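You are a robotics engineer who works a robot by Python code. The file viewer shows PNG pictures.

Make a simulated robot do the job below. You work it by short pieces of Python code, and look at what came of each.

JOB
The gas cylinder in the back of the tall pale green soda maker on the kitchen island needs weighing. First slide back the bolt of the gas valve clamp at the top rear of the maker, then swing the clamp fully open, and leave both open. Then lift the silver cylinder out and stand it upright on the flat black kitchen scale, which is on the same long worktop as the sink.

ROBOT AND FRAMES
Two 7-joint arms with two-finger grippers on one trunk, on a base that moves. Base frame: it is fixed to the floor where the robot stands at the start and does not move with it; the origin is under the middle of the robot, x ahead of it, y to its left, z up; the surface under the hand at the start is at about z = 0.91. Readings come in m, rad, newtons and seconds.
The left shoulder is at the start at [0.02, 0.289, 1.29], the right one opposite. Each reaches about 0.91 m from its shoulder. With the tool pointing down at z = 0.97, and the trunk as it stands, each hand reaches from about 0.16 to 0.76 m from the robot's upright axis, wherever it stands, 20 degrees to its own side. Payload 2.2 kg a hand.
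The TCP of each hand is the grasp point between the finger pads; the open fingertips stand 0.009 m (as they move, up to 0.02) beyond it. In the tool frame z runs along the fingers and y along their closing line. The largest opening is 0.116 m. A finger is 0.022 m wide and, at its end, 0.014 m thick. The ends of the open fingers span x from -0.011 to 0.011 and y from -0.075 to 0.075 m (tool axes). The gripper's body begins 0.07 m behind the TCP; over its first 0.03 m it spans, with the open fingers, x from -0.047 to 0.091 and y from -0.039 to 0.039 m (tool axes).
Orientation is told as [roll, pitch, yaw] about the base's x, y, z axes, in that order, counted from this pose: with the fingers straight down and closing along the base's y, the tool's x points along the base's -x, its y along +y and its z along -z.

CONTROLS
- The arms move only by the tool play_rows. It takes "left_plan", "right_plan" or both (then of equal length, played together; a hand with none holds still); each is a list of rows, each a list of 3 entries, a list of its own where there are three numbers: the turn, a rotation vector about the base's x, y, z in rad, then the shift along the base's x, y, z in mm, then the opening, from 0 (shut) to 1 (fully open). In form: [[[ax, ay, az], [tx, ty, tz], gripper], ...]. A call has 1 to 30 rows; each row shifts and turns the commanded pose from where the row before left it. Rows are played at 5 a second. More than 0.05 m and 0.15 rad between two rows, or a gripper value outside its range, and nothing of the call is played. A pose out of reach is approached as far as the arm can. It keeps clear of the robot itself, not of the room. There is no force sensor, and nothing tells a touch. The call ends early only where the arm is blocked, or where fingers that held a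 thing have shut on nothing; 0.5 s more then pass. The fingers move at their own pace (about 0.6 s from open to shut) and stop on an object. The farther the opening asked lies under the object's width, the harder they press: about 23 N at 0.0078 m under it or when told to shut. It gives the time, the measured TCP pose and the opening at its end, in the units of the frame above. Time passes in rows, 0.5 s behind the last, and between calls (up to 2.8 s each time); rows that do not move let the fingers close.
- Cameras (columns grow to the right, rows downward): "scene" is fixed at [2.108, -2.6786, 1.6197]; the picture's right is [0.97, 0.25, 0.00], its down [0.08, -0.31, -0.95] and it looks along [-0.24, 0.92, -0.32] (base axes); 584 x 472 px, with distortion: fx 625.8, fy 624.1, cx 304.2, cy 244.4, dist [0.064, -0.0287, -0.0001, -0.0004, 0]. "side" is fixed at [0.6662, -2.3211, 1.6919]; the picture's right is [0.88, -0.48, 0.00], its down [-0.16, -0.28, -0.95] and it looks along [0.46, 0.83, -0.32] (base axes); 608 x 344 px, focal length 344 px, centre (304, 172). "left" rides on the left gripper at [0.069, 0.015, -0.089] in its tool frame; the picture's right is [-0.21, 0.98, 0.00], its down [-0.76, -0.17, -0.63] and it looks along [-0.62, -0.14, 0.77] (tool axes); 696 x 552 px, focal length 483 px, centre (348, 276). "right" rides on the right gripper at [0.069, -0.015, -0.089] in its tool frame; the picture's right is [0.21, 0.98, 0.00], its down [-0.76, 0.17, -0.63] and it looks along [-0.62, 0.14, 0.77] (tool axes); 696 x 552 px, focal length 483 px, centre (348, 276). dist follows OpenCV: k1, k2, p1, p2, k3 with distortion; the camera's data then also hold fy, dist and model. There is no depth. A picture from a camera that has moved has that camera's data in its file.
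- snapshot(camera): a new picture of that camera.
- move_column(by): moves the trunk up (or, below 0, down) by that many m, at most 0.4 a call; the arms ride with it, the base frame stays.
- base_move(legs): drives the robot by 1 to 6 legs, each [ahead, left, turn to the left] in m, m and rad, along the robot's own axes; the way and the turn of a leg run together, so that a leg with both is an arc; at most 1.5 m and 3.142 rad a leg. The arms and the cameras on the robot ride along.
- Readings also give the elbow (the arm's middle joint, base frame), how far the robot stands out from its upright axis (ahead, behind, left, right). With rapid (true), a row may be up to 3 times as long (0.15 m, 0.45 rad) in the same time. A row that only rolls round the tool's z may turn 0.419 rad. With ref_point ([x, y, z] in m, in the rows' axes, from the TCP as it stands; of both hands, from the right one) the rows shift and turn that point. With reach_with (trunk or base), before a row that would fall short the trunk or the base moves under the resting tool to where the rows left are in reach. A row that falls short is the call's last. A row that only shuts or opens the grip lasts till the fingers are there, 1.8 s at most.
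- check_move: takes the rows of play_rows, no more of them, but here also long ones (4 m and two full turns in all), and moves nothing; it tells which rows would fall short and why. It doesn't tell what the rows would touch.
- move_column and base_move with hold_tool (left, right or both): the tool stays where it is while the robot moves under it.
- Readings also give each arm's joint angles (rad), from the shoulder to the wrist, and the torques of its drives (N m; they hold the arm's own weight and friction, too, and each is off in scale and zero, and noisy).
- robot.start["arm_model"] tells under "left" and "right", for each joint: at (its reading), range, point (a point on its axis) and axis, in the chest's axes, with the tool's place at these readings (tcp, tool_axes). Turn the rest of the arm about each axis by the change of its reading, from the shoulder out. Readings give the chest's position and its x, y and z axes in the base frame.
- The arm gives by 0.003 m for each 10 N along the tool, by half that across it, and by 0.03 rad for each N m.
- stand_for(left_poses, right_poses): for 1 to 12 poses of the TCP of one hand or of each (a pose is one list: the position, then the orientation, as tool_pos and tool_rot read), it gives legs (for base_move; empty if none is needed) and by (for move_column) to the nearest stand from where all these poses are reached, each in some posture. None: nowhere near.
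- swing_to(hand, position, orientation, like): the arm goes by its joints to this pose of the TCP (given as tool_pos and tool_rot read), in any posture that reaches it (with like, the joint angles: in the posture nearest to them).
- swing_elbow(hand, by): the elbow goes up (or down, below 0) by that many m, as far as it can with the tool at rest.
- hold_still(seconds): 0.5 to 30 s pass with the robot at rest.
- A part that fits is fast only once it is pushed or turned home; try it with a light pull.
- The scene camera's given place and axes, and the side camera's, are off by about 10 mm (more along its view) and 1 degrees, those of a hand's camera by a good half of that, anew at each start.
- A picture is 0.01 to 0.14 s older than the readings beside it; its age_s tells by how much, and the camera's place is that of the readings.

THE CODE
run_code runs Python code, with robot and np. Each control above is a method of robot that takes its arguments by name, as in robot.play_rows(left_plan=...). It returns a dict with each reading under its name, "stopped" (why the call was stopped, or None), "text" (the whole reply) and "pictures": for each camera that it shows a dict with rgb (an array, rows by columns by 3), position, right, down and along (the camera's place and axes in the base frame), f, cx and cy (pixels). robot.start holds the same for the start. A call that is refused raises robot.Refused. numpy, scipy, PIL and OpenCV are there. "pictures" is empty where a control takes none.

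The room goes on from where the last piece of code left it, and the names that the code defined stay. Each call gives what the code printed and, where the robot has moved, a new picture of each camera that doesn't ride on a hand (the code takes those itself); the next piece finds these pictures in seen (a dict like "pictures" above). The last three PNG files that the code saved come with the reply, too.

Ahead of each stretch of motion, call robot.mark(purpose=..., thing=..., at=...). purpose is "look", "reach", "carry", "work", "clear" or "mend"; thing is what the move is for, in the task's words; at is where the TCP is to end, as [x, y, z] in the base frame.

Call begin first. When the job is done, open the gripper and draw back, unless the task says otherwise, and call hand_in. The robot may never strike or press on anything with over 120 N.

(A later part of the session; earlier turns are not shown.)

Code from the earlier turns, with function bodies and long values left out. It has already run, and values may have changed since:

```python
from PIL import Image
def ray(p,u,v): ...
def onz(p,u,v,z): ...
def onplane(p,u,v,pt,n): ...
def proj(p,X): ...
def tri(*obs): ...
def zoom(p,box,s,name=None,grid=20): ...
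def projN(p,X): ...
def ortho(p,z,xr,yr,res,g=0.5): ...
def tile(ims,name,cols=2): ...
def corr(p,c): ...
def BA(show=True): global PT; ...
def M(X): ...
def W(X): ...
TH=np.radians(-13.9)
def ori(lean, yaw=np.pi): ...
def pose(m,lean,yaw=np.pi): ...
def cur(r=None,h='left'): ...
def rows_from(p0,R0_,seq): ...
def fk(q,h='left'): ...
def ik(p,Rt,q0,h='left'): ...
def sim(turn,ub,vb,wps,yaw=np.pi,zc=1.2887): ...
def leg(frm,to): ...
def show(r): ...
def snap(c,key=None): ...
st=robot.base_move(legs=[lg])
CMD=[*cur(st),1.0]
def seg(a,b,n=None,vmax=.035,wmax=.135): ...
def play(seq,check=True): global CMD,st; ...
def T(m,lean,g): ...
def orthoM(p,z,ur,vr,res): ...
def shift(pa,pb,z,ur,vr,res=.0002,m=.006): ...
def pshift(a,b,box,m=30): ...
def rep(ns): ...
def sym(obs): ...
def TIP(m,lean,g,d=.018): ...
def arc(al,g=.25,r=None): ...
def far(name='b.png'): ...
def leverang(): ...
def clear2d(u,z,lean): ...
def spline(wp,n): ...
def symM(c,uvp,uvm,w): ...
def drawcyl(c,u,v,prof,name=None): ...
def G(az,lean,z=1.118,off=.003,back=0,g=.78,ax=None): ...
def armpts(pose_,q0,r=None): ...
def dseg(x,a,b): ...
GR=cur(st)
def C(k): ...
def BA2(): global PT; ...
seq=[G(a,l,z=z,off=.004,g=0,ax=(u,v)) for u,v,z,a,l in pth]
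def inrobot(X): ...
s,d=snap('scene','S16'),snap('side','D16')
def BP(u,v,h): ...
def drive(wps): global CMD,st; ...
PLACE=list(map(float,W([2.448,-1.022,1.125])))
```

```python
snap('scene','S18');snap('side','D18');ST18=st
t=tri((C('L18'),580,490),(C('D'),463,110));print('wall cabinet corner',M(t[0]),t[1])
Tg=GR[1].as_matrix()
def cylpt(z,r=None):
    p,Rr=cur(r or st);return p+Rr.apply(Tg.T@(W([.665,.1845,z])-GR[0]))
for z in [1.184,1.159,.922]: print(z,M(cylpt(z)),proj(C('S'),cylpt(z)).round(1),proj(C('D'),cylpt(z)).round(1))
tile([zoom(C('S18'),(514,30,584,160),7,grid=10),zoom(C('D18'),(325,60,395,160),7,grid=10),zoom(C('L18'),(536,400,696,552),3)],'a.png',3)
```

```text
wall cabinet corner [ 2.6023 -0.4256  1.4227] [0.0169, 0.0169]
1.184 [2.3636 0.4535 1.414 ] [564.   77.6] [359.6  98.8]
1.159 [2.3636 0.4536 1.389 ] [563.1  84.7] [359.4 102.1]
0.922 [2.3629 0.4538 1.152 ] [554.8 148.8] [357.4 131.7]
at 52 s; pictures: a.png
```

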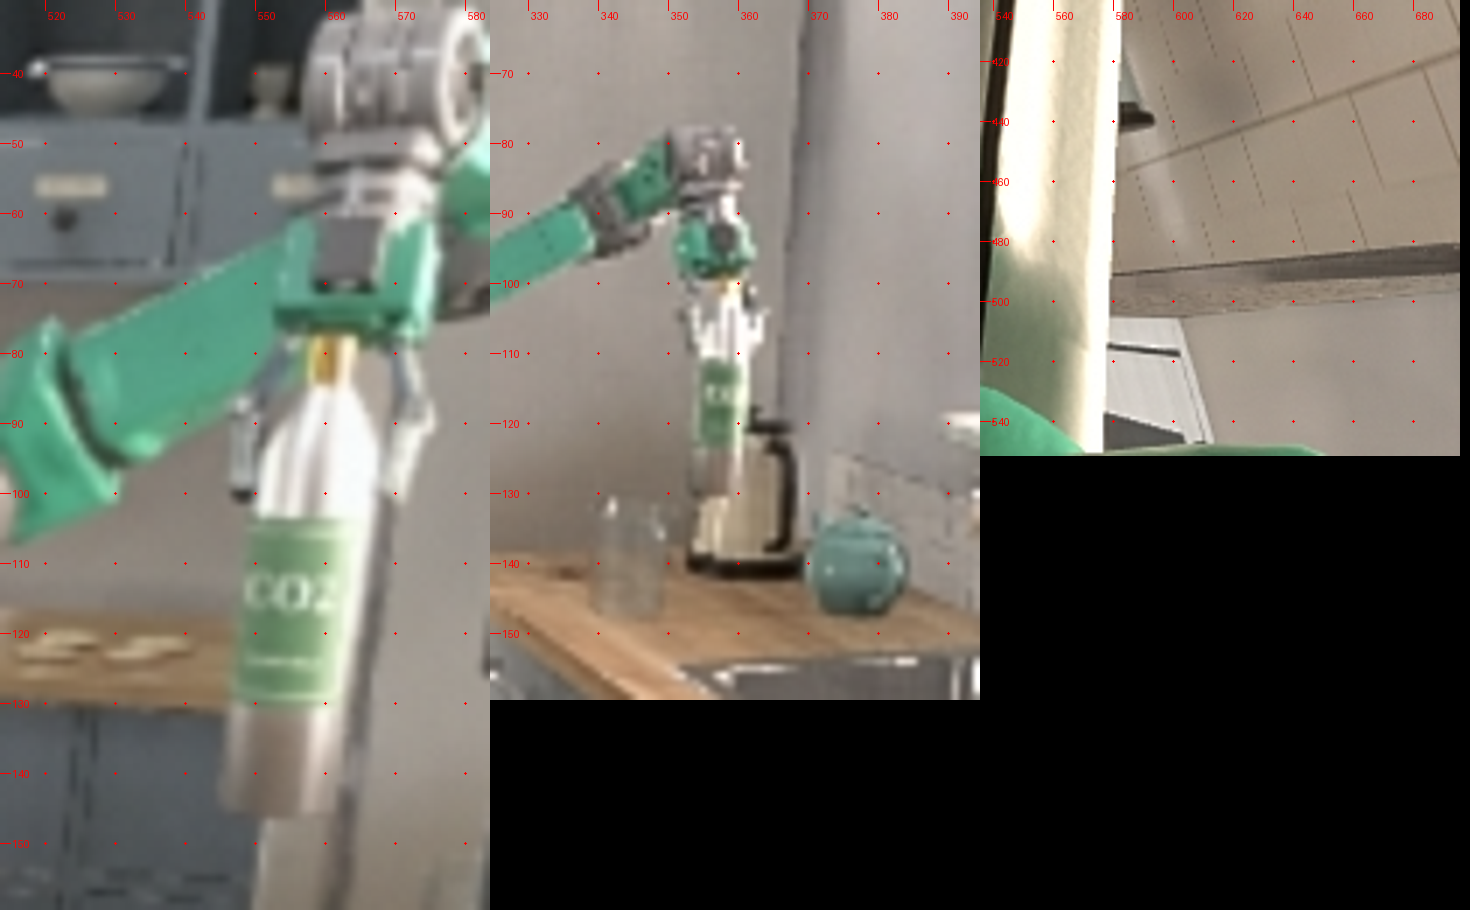

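```python
robot.mark(purpose='carry',thing='silver gas cylinder',at=PLACE)
drive([(1.755,-.56,-80.9)])
tile([Image.fromarray(snap('left','L19')['rgb']),Image.fromarray(snap('right','R19')['rgb'])],'l.png')
snap('scene','S19');snap('side','D19');ST19=st
for z in [1.184,1.159,.935]: print(z,M(cylpt(z)),proj(C('S'),cylpt(z)).round(1),proj(C('D'),cylpt(z)).round(1))
def around(k,z0=1.20,z1=.91,s=4,mx=45,grid=20):
    a,b=proj(C(k),cylpt(z0)),proj(C(k),cylpt(z1))
    return zoom(C(k),(int(min(a[0],b[0]))-mx,int(a[1])-10,int(max(a[0],b[0]))+mx,int(b[1])+15),s,grid=grid)
tile([around('S19',s=5,grid=10),around('D19',s=7,grid=10)],'a.png')
```

```text
[[ 1.444e+00 -2.570e-01 -1.000e-03]]
t 59.0 stopped None tcp [ 2.3535 -1.0071  1.35  ] lean 0.1 w 0.057 
 q [2.728, 1.047, 0.691, 1.571, -1.162, -1.332, 0.176] 
 tau [19.31, -15.7, 11.76, -5.37, -0.19, 1.31, -0.01] 
 base [ 1.7649 -0.5657] -80.5 elbow [ 2.3713 -0.5846  1.4654] out [0.559, 0.311, 0.675, 0.45] chest z 1.2885
1.184 [ 2.3536 -1.0105  1.4144] [435.8 143.6] [510.4 137.7]
1.159 [ 2.3535 -1.0105  1.3894] [435.  157.5] [509.1 143.9]
0.935 [ 2.3529 -1.0105  1.1654] [428.2 273. ] [498.4 196.3]
at 59 s; pictures: scene, side, l.png, a.png
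```

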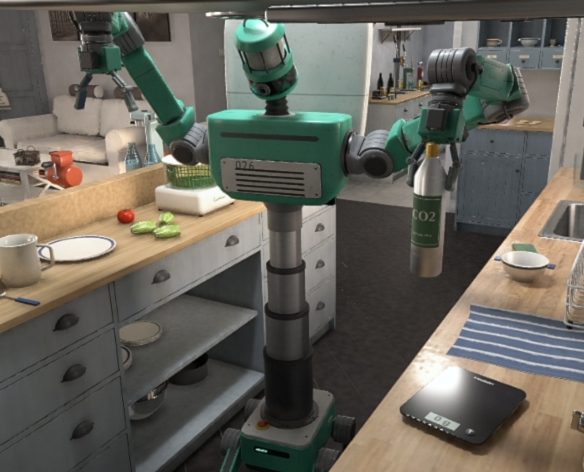

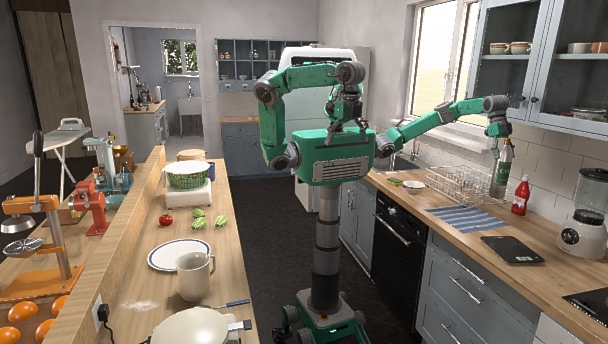

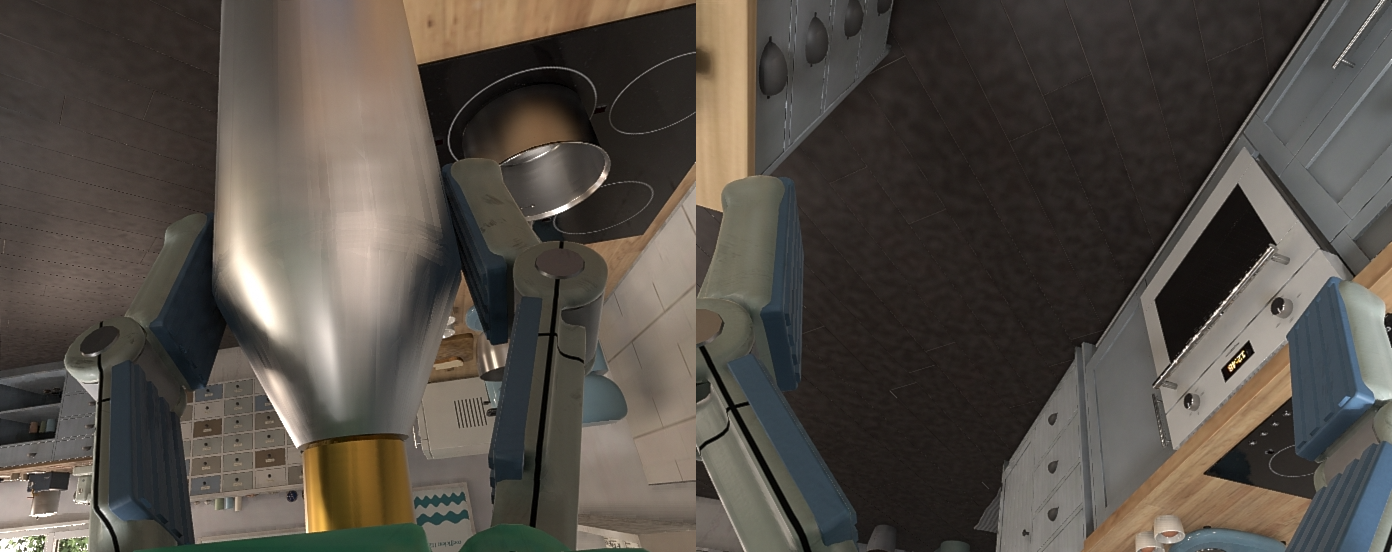

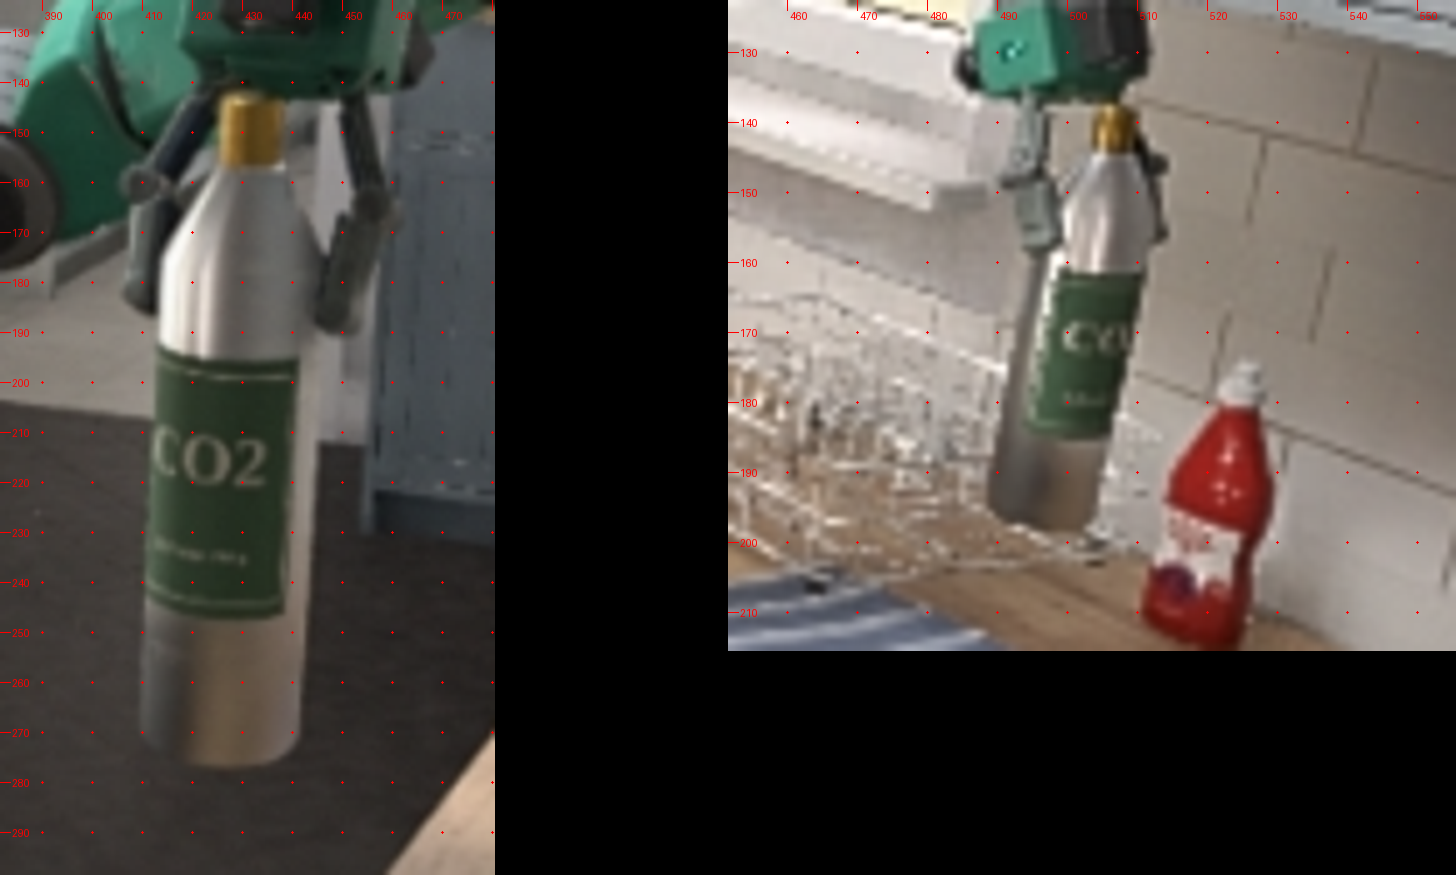

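```python
Sc,Dc=C('S'),C('D')
vb=tri((Sc,431.5,156),(Dc,506.3,143.7));bt=tri((Sc,425.5,271.8),(Dc,496.3,195.7))
print('valve base',M(vb[0]),vb[1],'bottom',M(bt[0]),bt[1],'axis',M(vb[0]-bt[0]))
OFF=vb[0]-cylpt(1.159);print('camera-minus-robot',M(OFF))
tgt=W([2.449,-1.025,.929+.03])
d=tgt-bt[0];print('move',M(d))
goal=(CMD[0]+d,CMD[1],0.)
n=11;w=np.ones(n);w[0]=w[-1]=.4;w[1]=w[-2]=.8;s=np.cumsum(w)/w.sum()
seq=[(CMD[0]+d*k,CMD[1],0.) for k in s]
q=st['left_joint angles']
for s_ in seq[::2]:
    q,e,pts=armpts(s_,q);print(M(pts[3]),M(pts[5]))
print(robot.check_move(left_plan=rows_from(CMD[0],CMD[1],seq))['text'])
```

```text
valve base [ 2.3452 -1.0049  1.3899] [0.0005, 0.0005] bottom [ 2.3464 -1.0063  1.1661] [0.001, 0.001] axis [-0.0012  0.0014  0.2238]
camera-minus-robot [-0.0083  0.0056  0.0005]
move [ 0.1026 -0.0187 -0.2071]
[ 2.3782 -0.5904  1.4572] [ 2.3576 -0.9194  1.529 ]
[ 2.3874 -0.5895  1.4389] [ 2.3773 -0.923   1.4893]
[ 2.3951 -0.5905  1.4202] [ 2.3991 -0.927   1.4453]
[ 2.4005 -0.5942  1.4037] [ 2.4209 -0.9309  1.4012]
[ 2.4038 -0.6013  1.389 ] [ 2.4428 -0.9349  1.3571]
[ 2.4049 -0.6075  1.3807] [ 2.4559 -0.9373  1.3307]
every row is in reach
at 59 s; pictures: scene, side
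```

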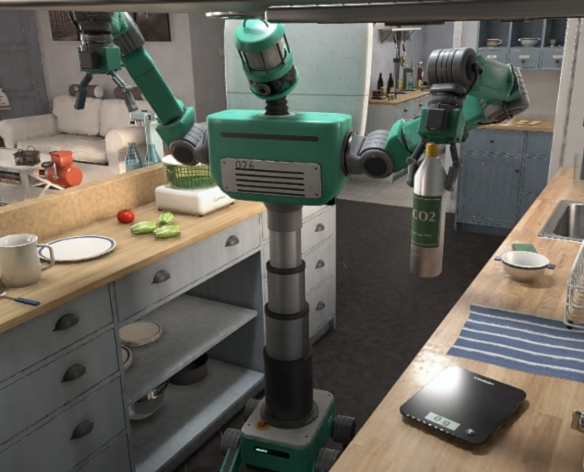

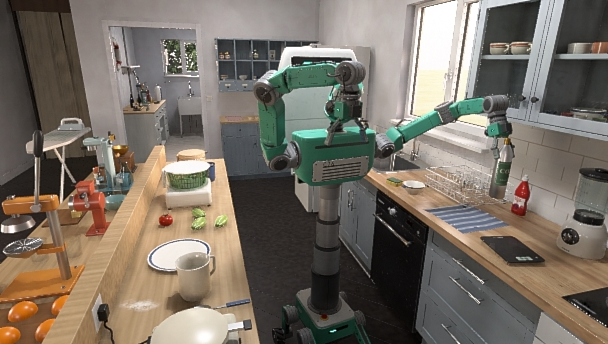

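```python
d=W([2.448,-1.027,.929+.02])-bt[0]
robot.mark(purpose='carry',thing='silver gas cylinder',at=list(map(float,CMD[0]+d-[0,0,.02])))
play([(CMD[0]+d*k,CMD[1],0.) for k in s])
snap('scene','S20');snap('side','D20');snap('left','L20')
for z in [1.159,.935]: print(z,M(cylpt(z)+OFF),proj(C('S'),cylpt(z)+OFF).round(1),proj(C('D'),cylpt(z)+OFF).round(1))
tile([zoom(C('S20'),(390,250,540,455),5,grid=10),zoom(C('D20'),(465,160,565,275),8,grid=10)],'a.png')
```

```text
t 62.4 stopped None tcp [ 2.4532 -1.0273  1.1349] lean 0.1 w 0.057 
 q [2.389, 1.175, 0.555, 1.471, -1.236, -0.93, -0.051] 
 tau [21.73, -14.85, 12.65, -4.04, 0.06, 1.17, -0.06] 
 base [ 1.7648 -0.5655] -80.5 elbow [ 2.4025 -0.6058  1.3829] out [0.596, 0.31, 0.699, 0.45] chest z 1.2876
 err mm [-1.9  0.5  2. ] rot [0. 0. 0.]
1.159 [ 2.445  -1.0252  1.1748] [475.  279.4] [519.5 193.6]
0.935 [ 2.4444 -1.0252  0.9508] [466.4 386.3] [508.8 241.1]
at 62 s; pictures: scene, side, a.png
```

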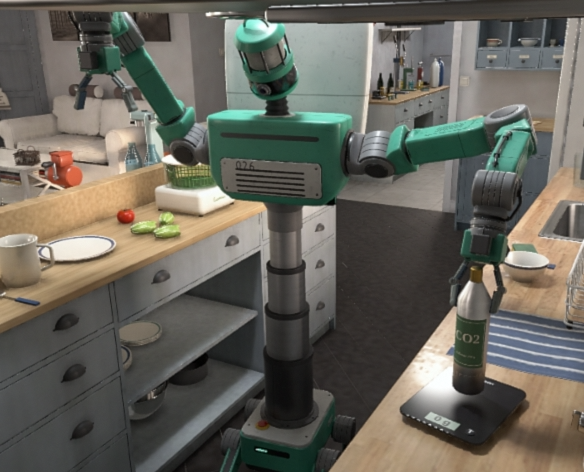

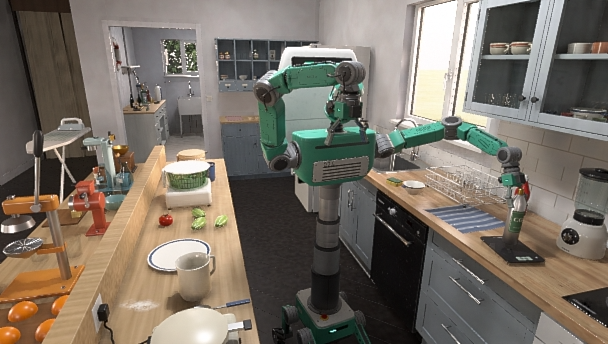

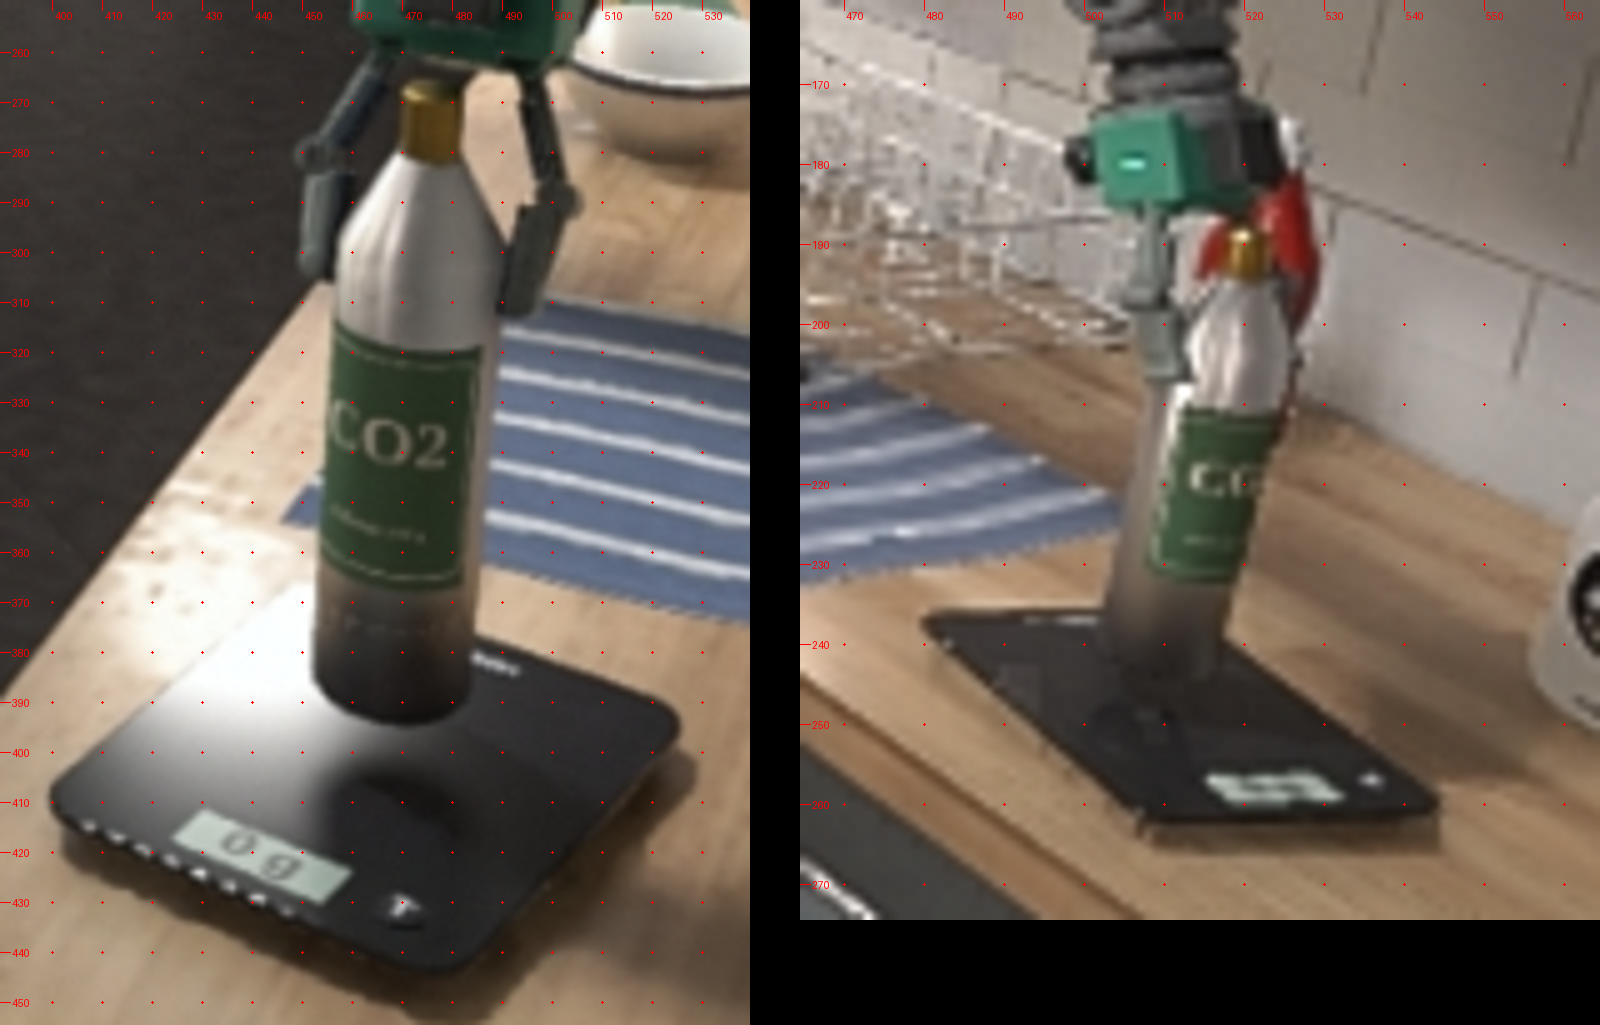

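```python
p0=CMD[0]
robot.mark(purpose='carry',thing='silver gas cylinder',at=list(map(float,p0-[0,0,.0245])))
play([(p0-[0,0,h],CMD[1],0.) for h in [.005,.012,.018,.022,.0245]])
snap('scene','S21');snap('side','D21');snap('left','L21')
tile([zoom(C('S21'),(390,250,540,455),5,grid=10),zoom(C('D21'),(465,160,565,275),8,grid=10)],'a.png')
```

```text
t 63.7 stopped None tcp [ 2.454  -1.0279  1.1126] lean 0.4 w 0.057 
 q [2.33, 1.19, 0.576, 1.48, -1.265, -0.885, -0.042] 
 tau [17.98, -12.71, 10.25, -2.34, 0.2, 0.75, 0.15] 
 base [ 1.7649 -0.5656] -80.5 elbow [ 2.4004 -0.6074  1.3736] out [0.596, 0.311, 0.699, 0.451] chest z 1.2901
 err mm [-1.1 -0.1  4.2] rot [-0.004 -0.004  0.004]
at 64 s; pictures: scene, side, a.png
```

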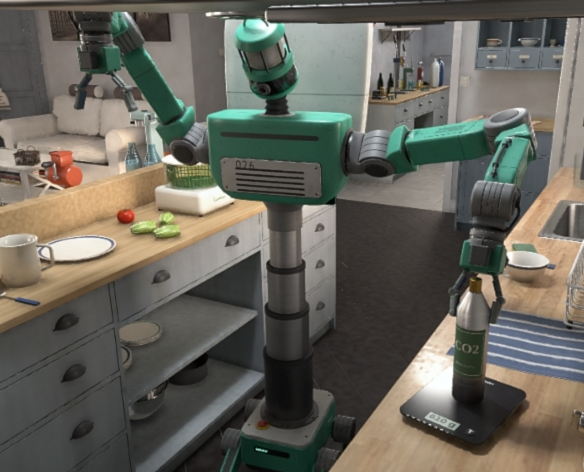

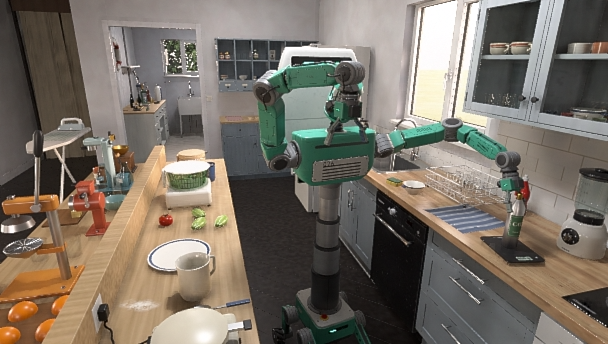

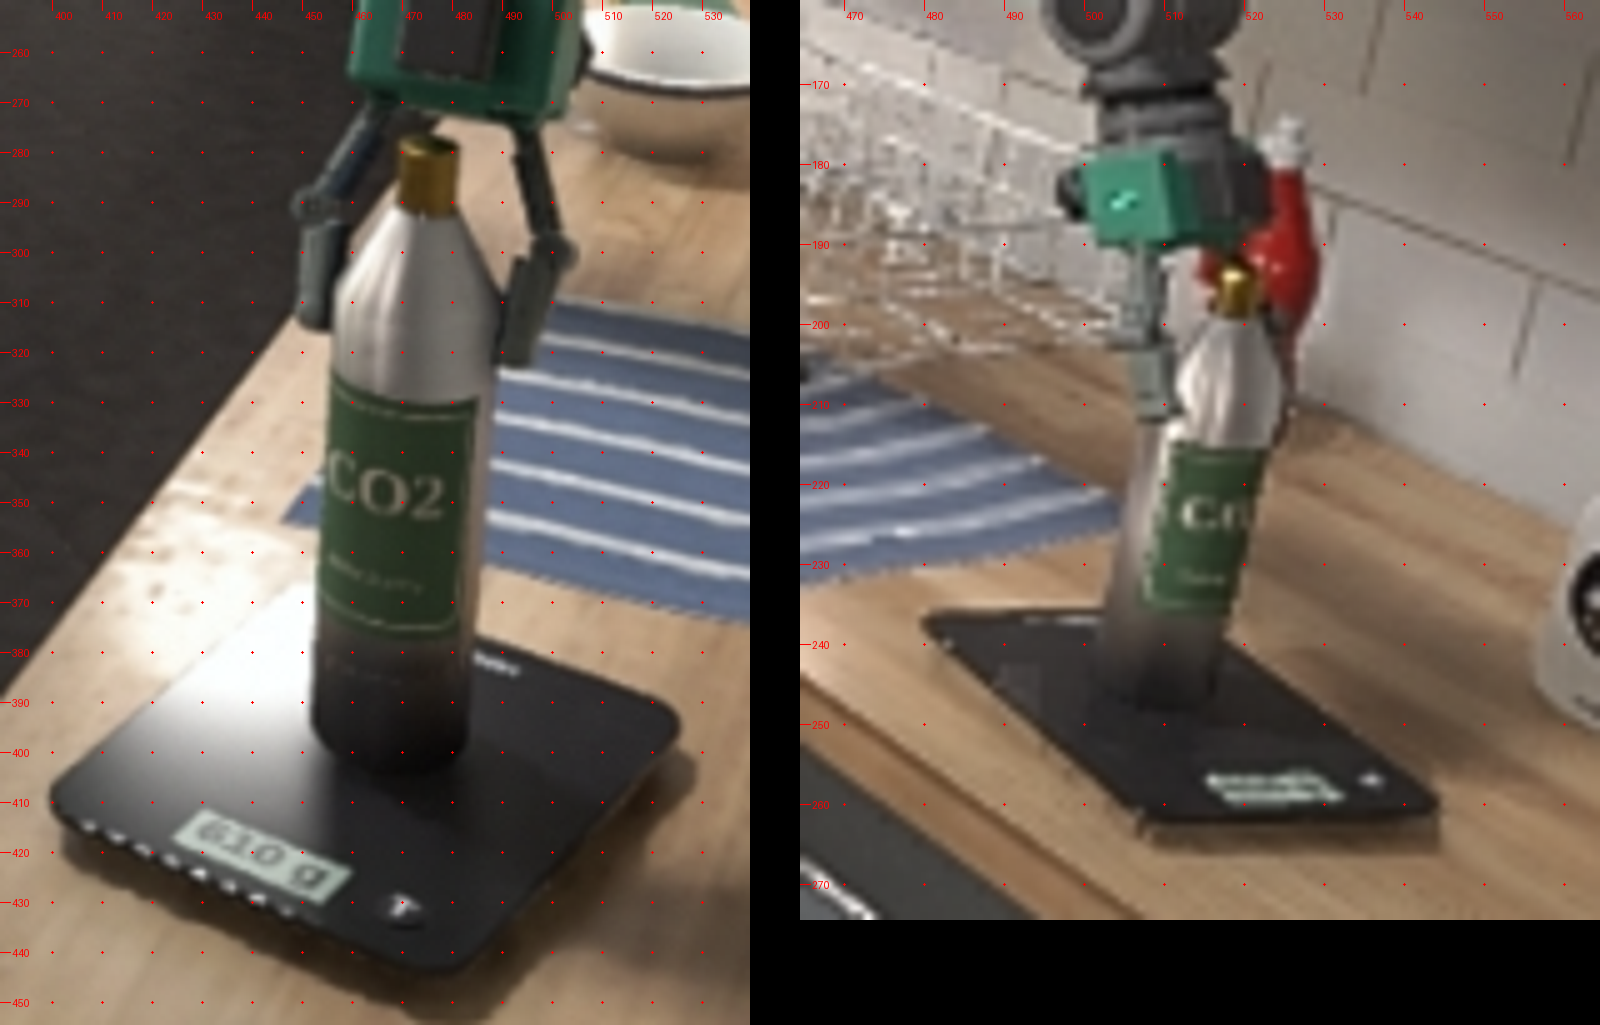

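```python
p0=CMD[0]
offs=[[0,.006,.006],[0,.024,.022],[0,.05,.042],[-.004,.08,.06],[-.016,.108,.074],[-.034,.13,.082],[-.046,.14,.085]]
seq=[(p0,CMD[1],1.)]+[(p0+W(o),CMD[1],1.) for o in offs]
q=st['left_joint angles']
el=[]
for s_ in seq:
    q,e,pts=armpts(s_,q);el.append(M(pts[3]))
print(np.array(el).max(0));assert np.array(el)[:,0].max()<2.45
robot.mark(purpose='clear',thing='silver gas cylinder',at=list(map(float,seq[-1][0])))
play(seq)
snap('scene','S22');snap('side','D22');Image.fromarray(snap('left','L22')['rgb']).save('l.png')
tile([zoom(C('S22'),(390,230,540,455),4,grid=10),zoom(C('D22'),(450,150,565,275),7,grid=10)],'a.png')
tile([zoom(C('S16'),(110,90,230,170),6,grid=10),zoom(C('S22'),(110,90,230,170),6,grid=10),zoom(C('D16'),(30,115,150,205),6,grid=10),zoom(C('D22'),(30,115,150,205),6,grid=10)],'b.png')
```

```text
[ 2.4228 -0.4855  1.3737]
t 67.1 stopped None tcp [ 2.4078 -0.8864  1.1941] lean 0.2 w 0.1138 
 q [2.595, 1.691, 0.909, 1.951, -1.599, -1.504, 0.14] 
 tau [9.35, -15.86, 9.36, -0.7, -0.12, 0.61, 0.01] 
 base [ 1.7648 -0.5655] -80.5 elbow [ 2.4144 -0.4825  1.2639] out [0.546, 0.311, 0.722, 0.45] chest z 1.2878
 err mm [-1.3  1.4  0.7] rot [-0.001 -0.001  0.004]
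at 67 s; pictures: scene, side, l.png, a.png, b.png
```

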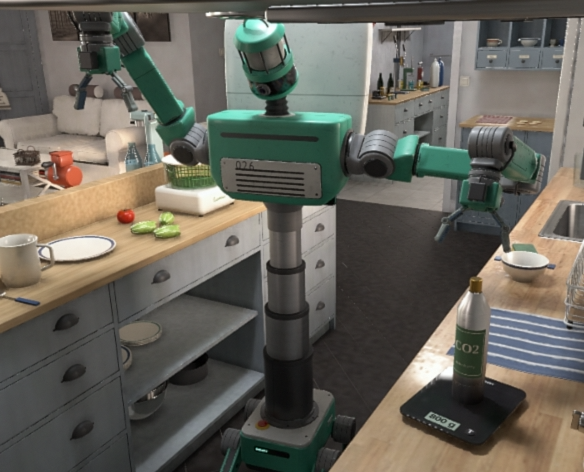

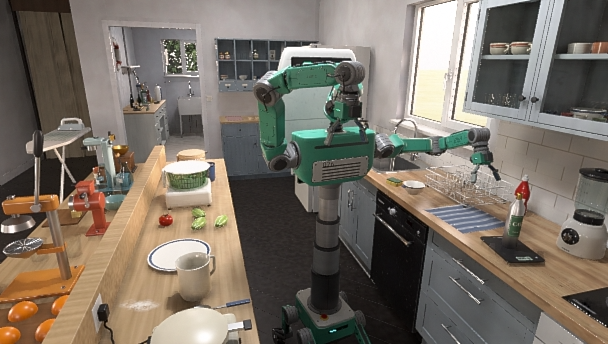

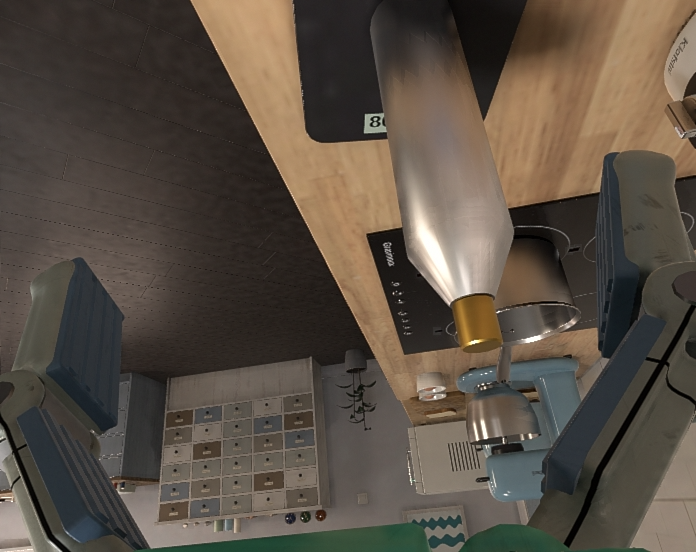

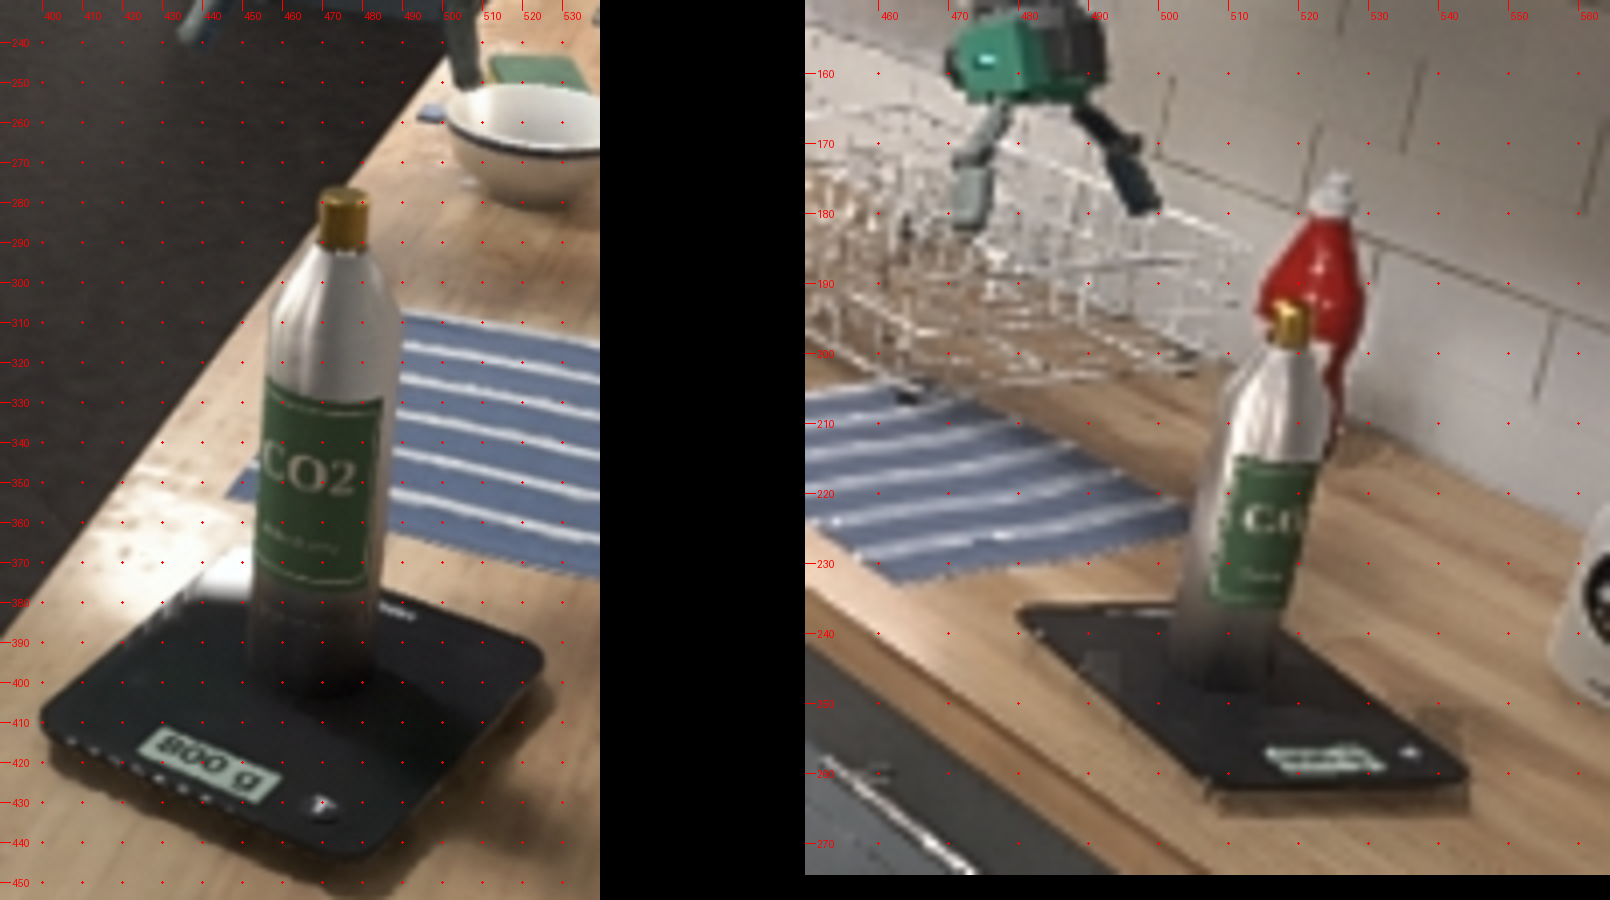

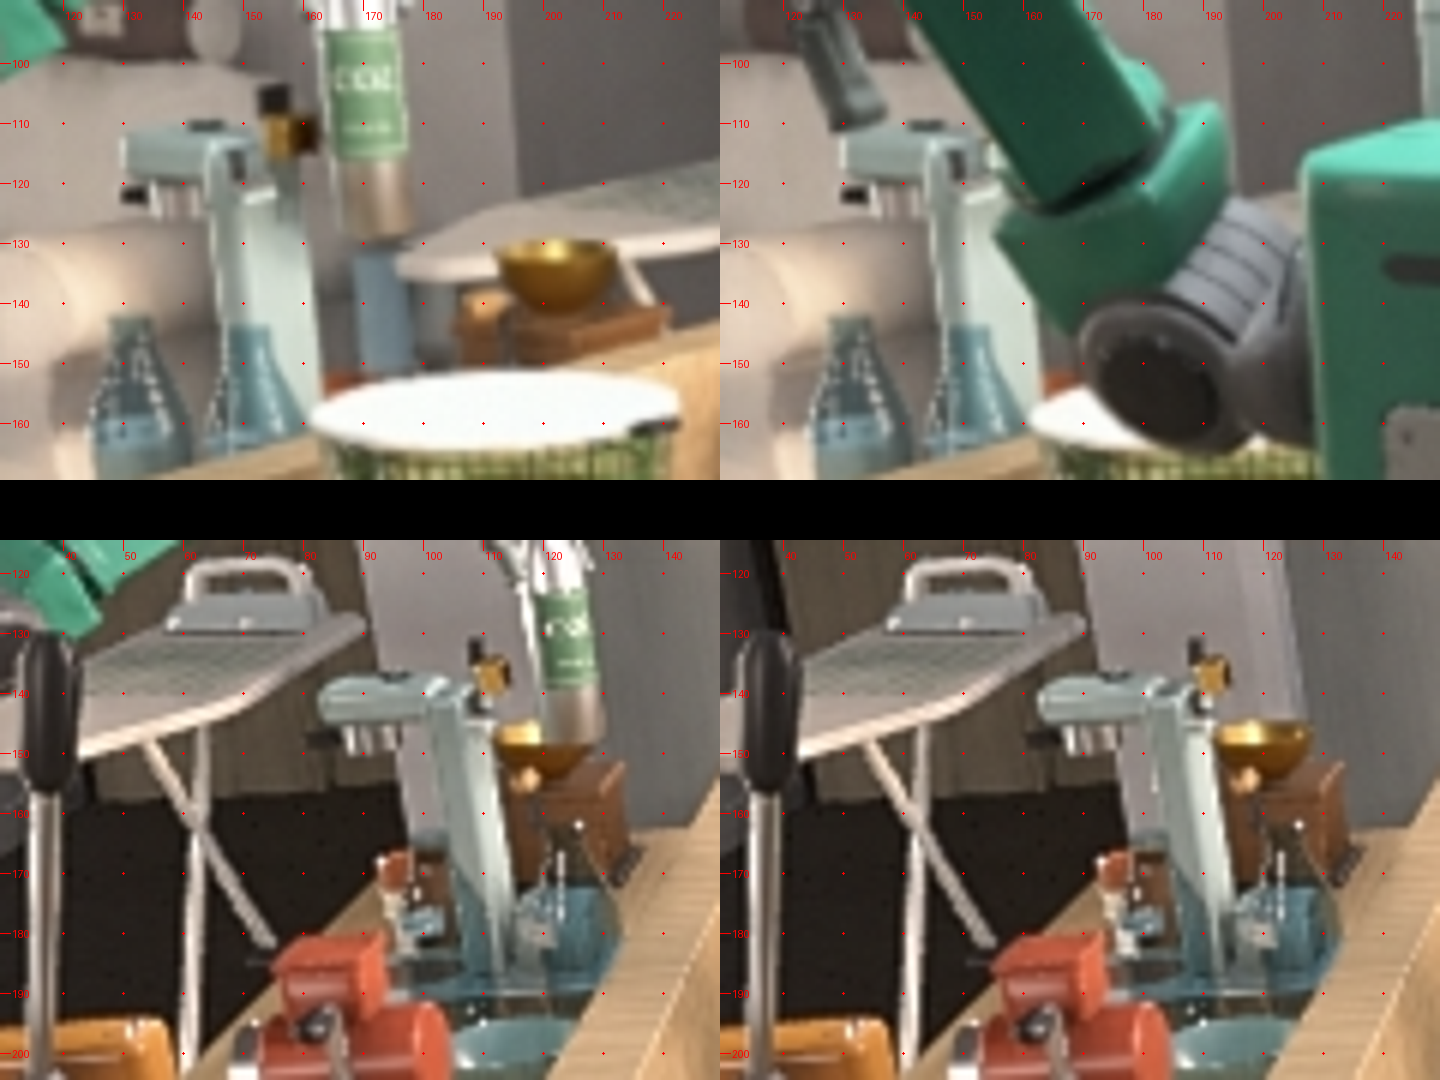

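Request:
hand_in()

```text
Handed in.
```

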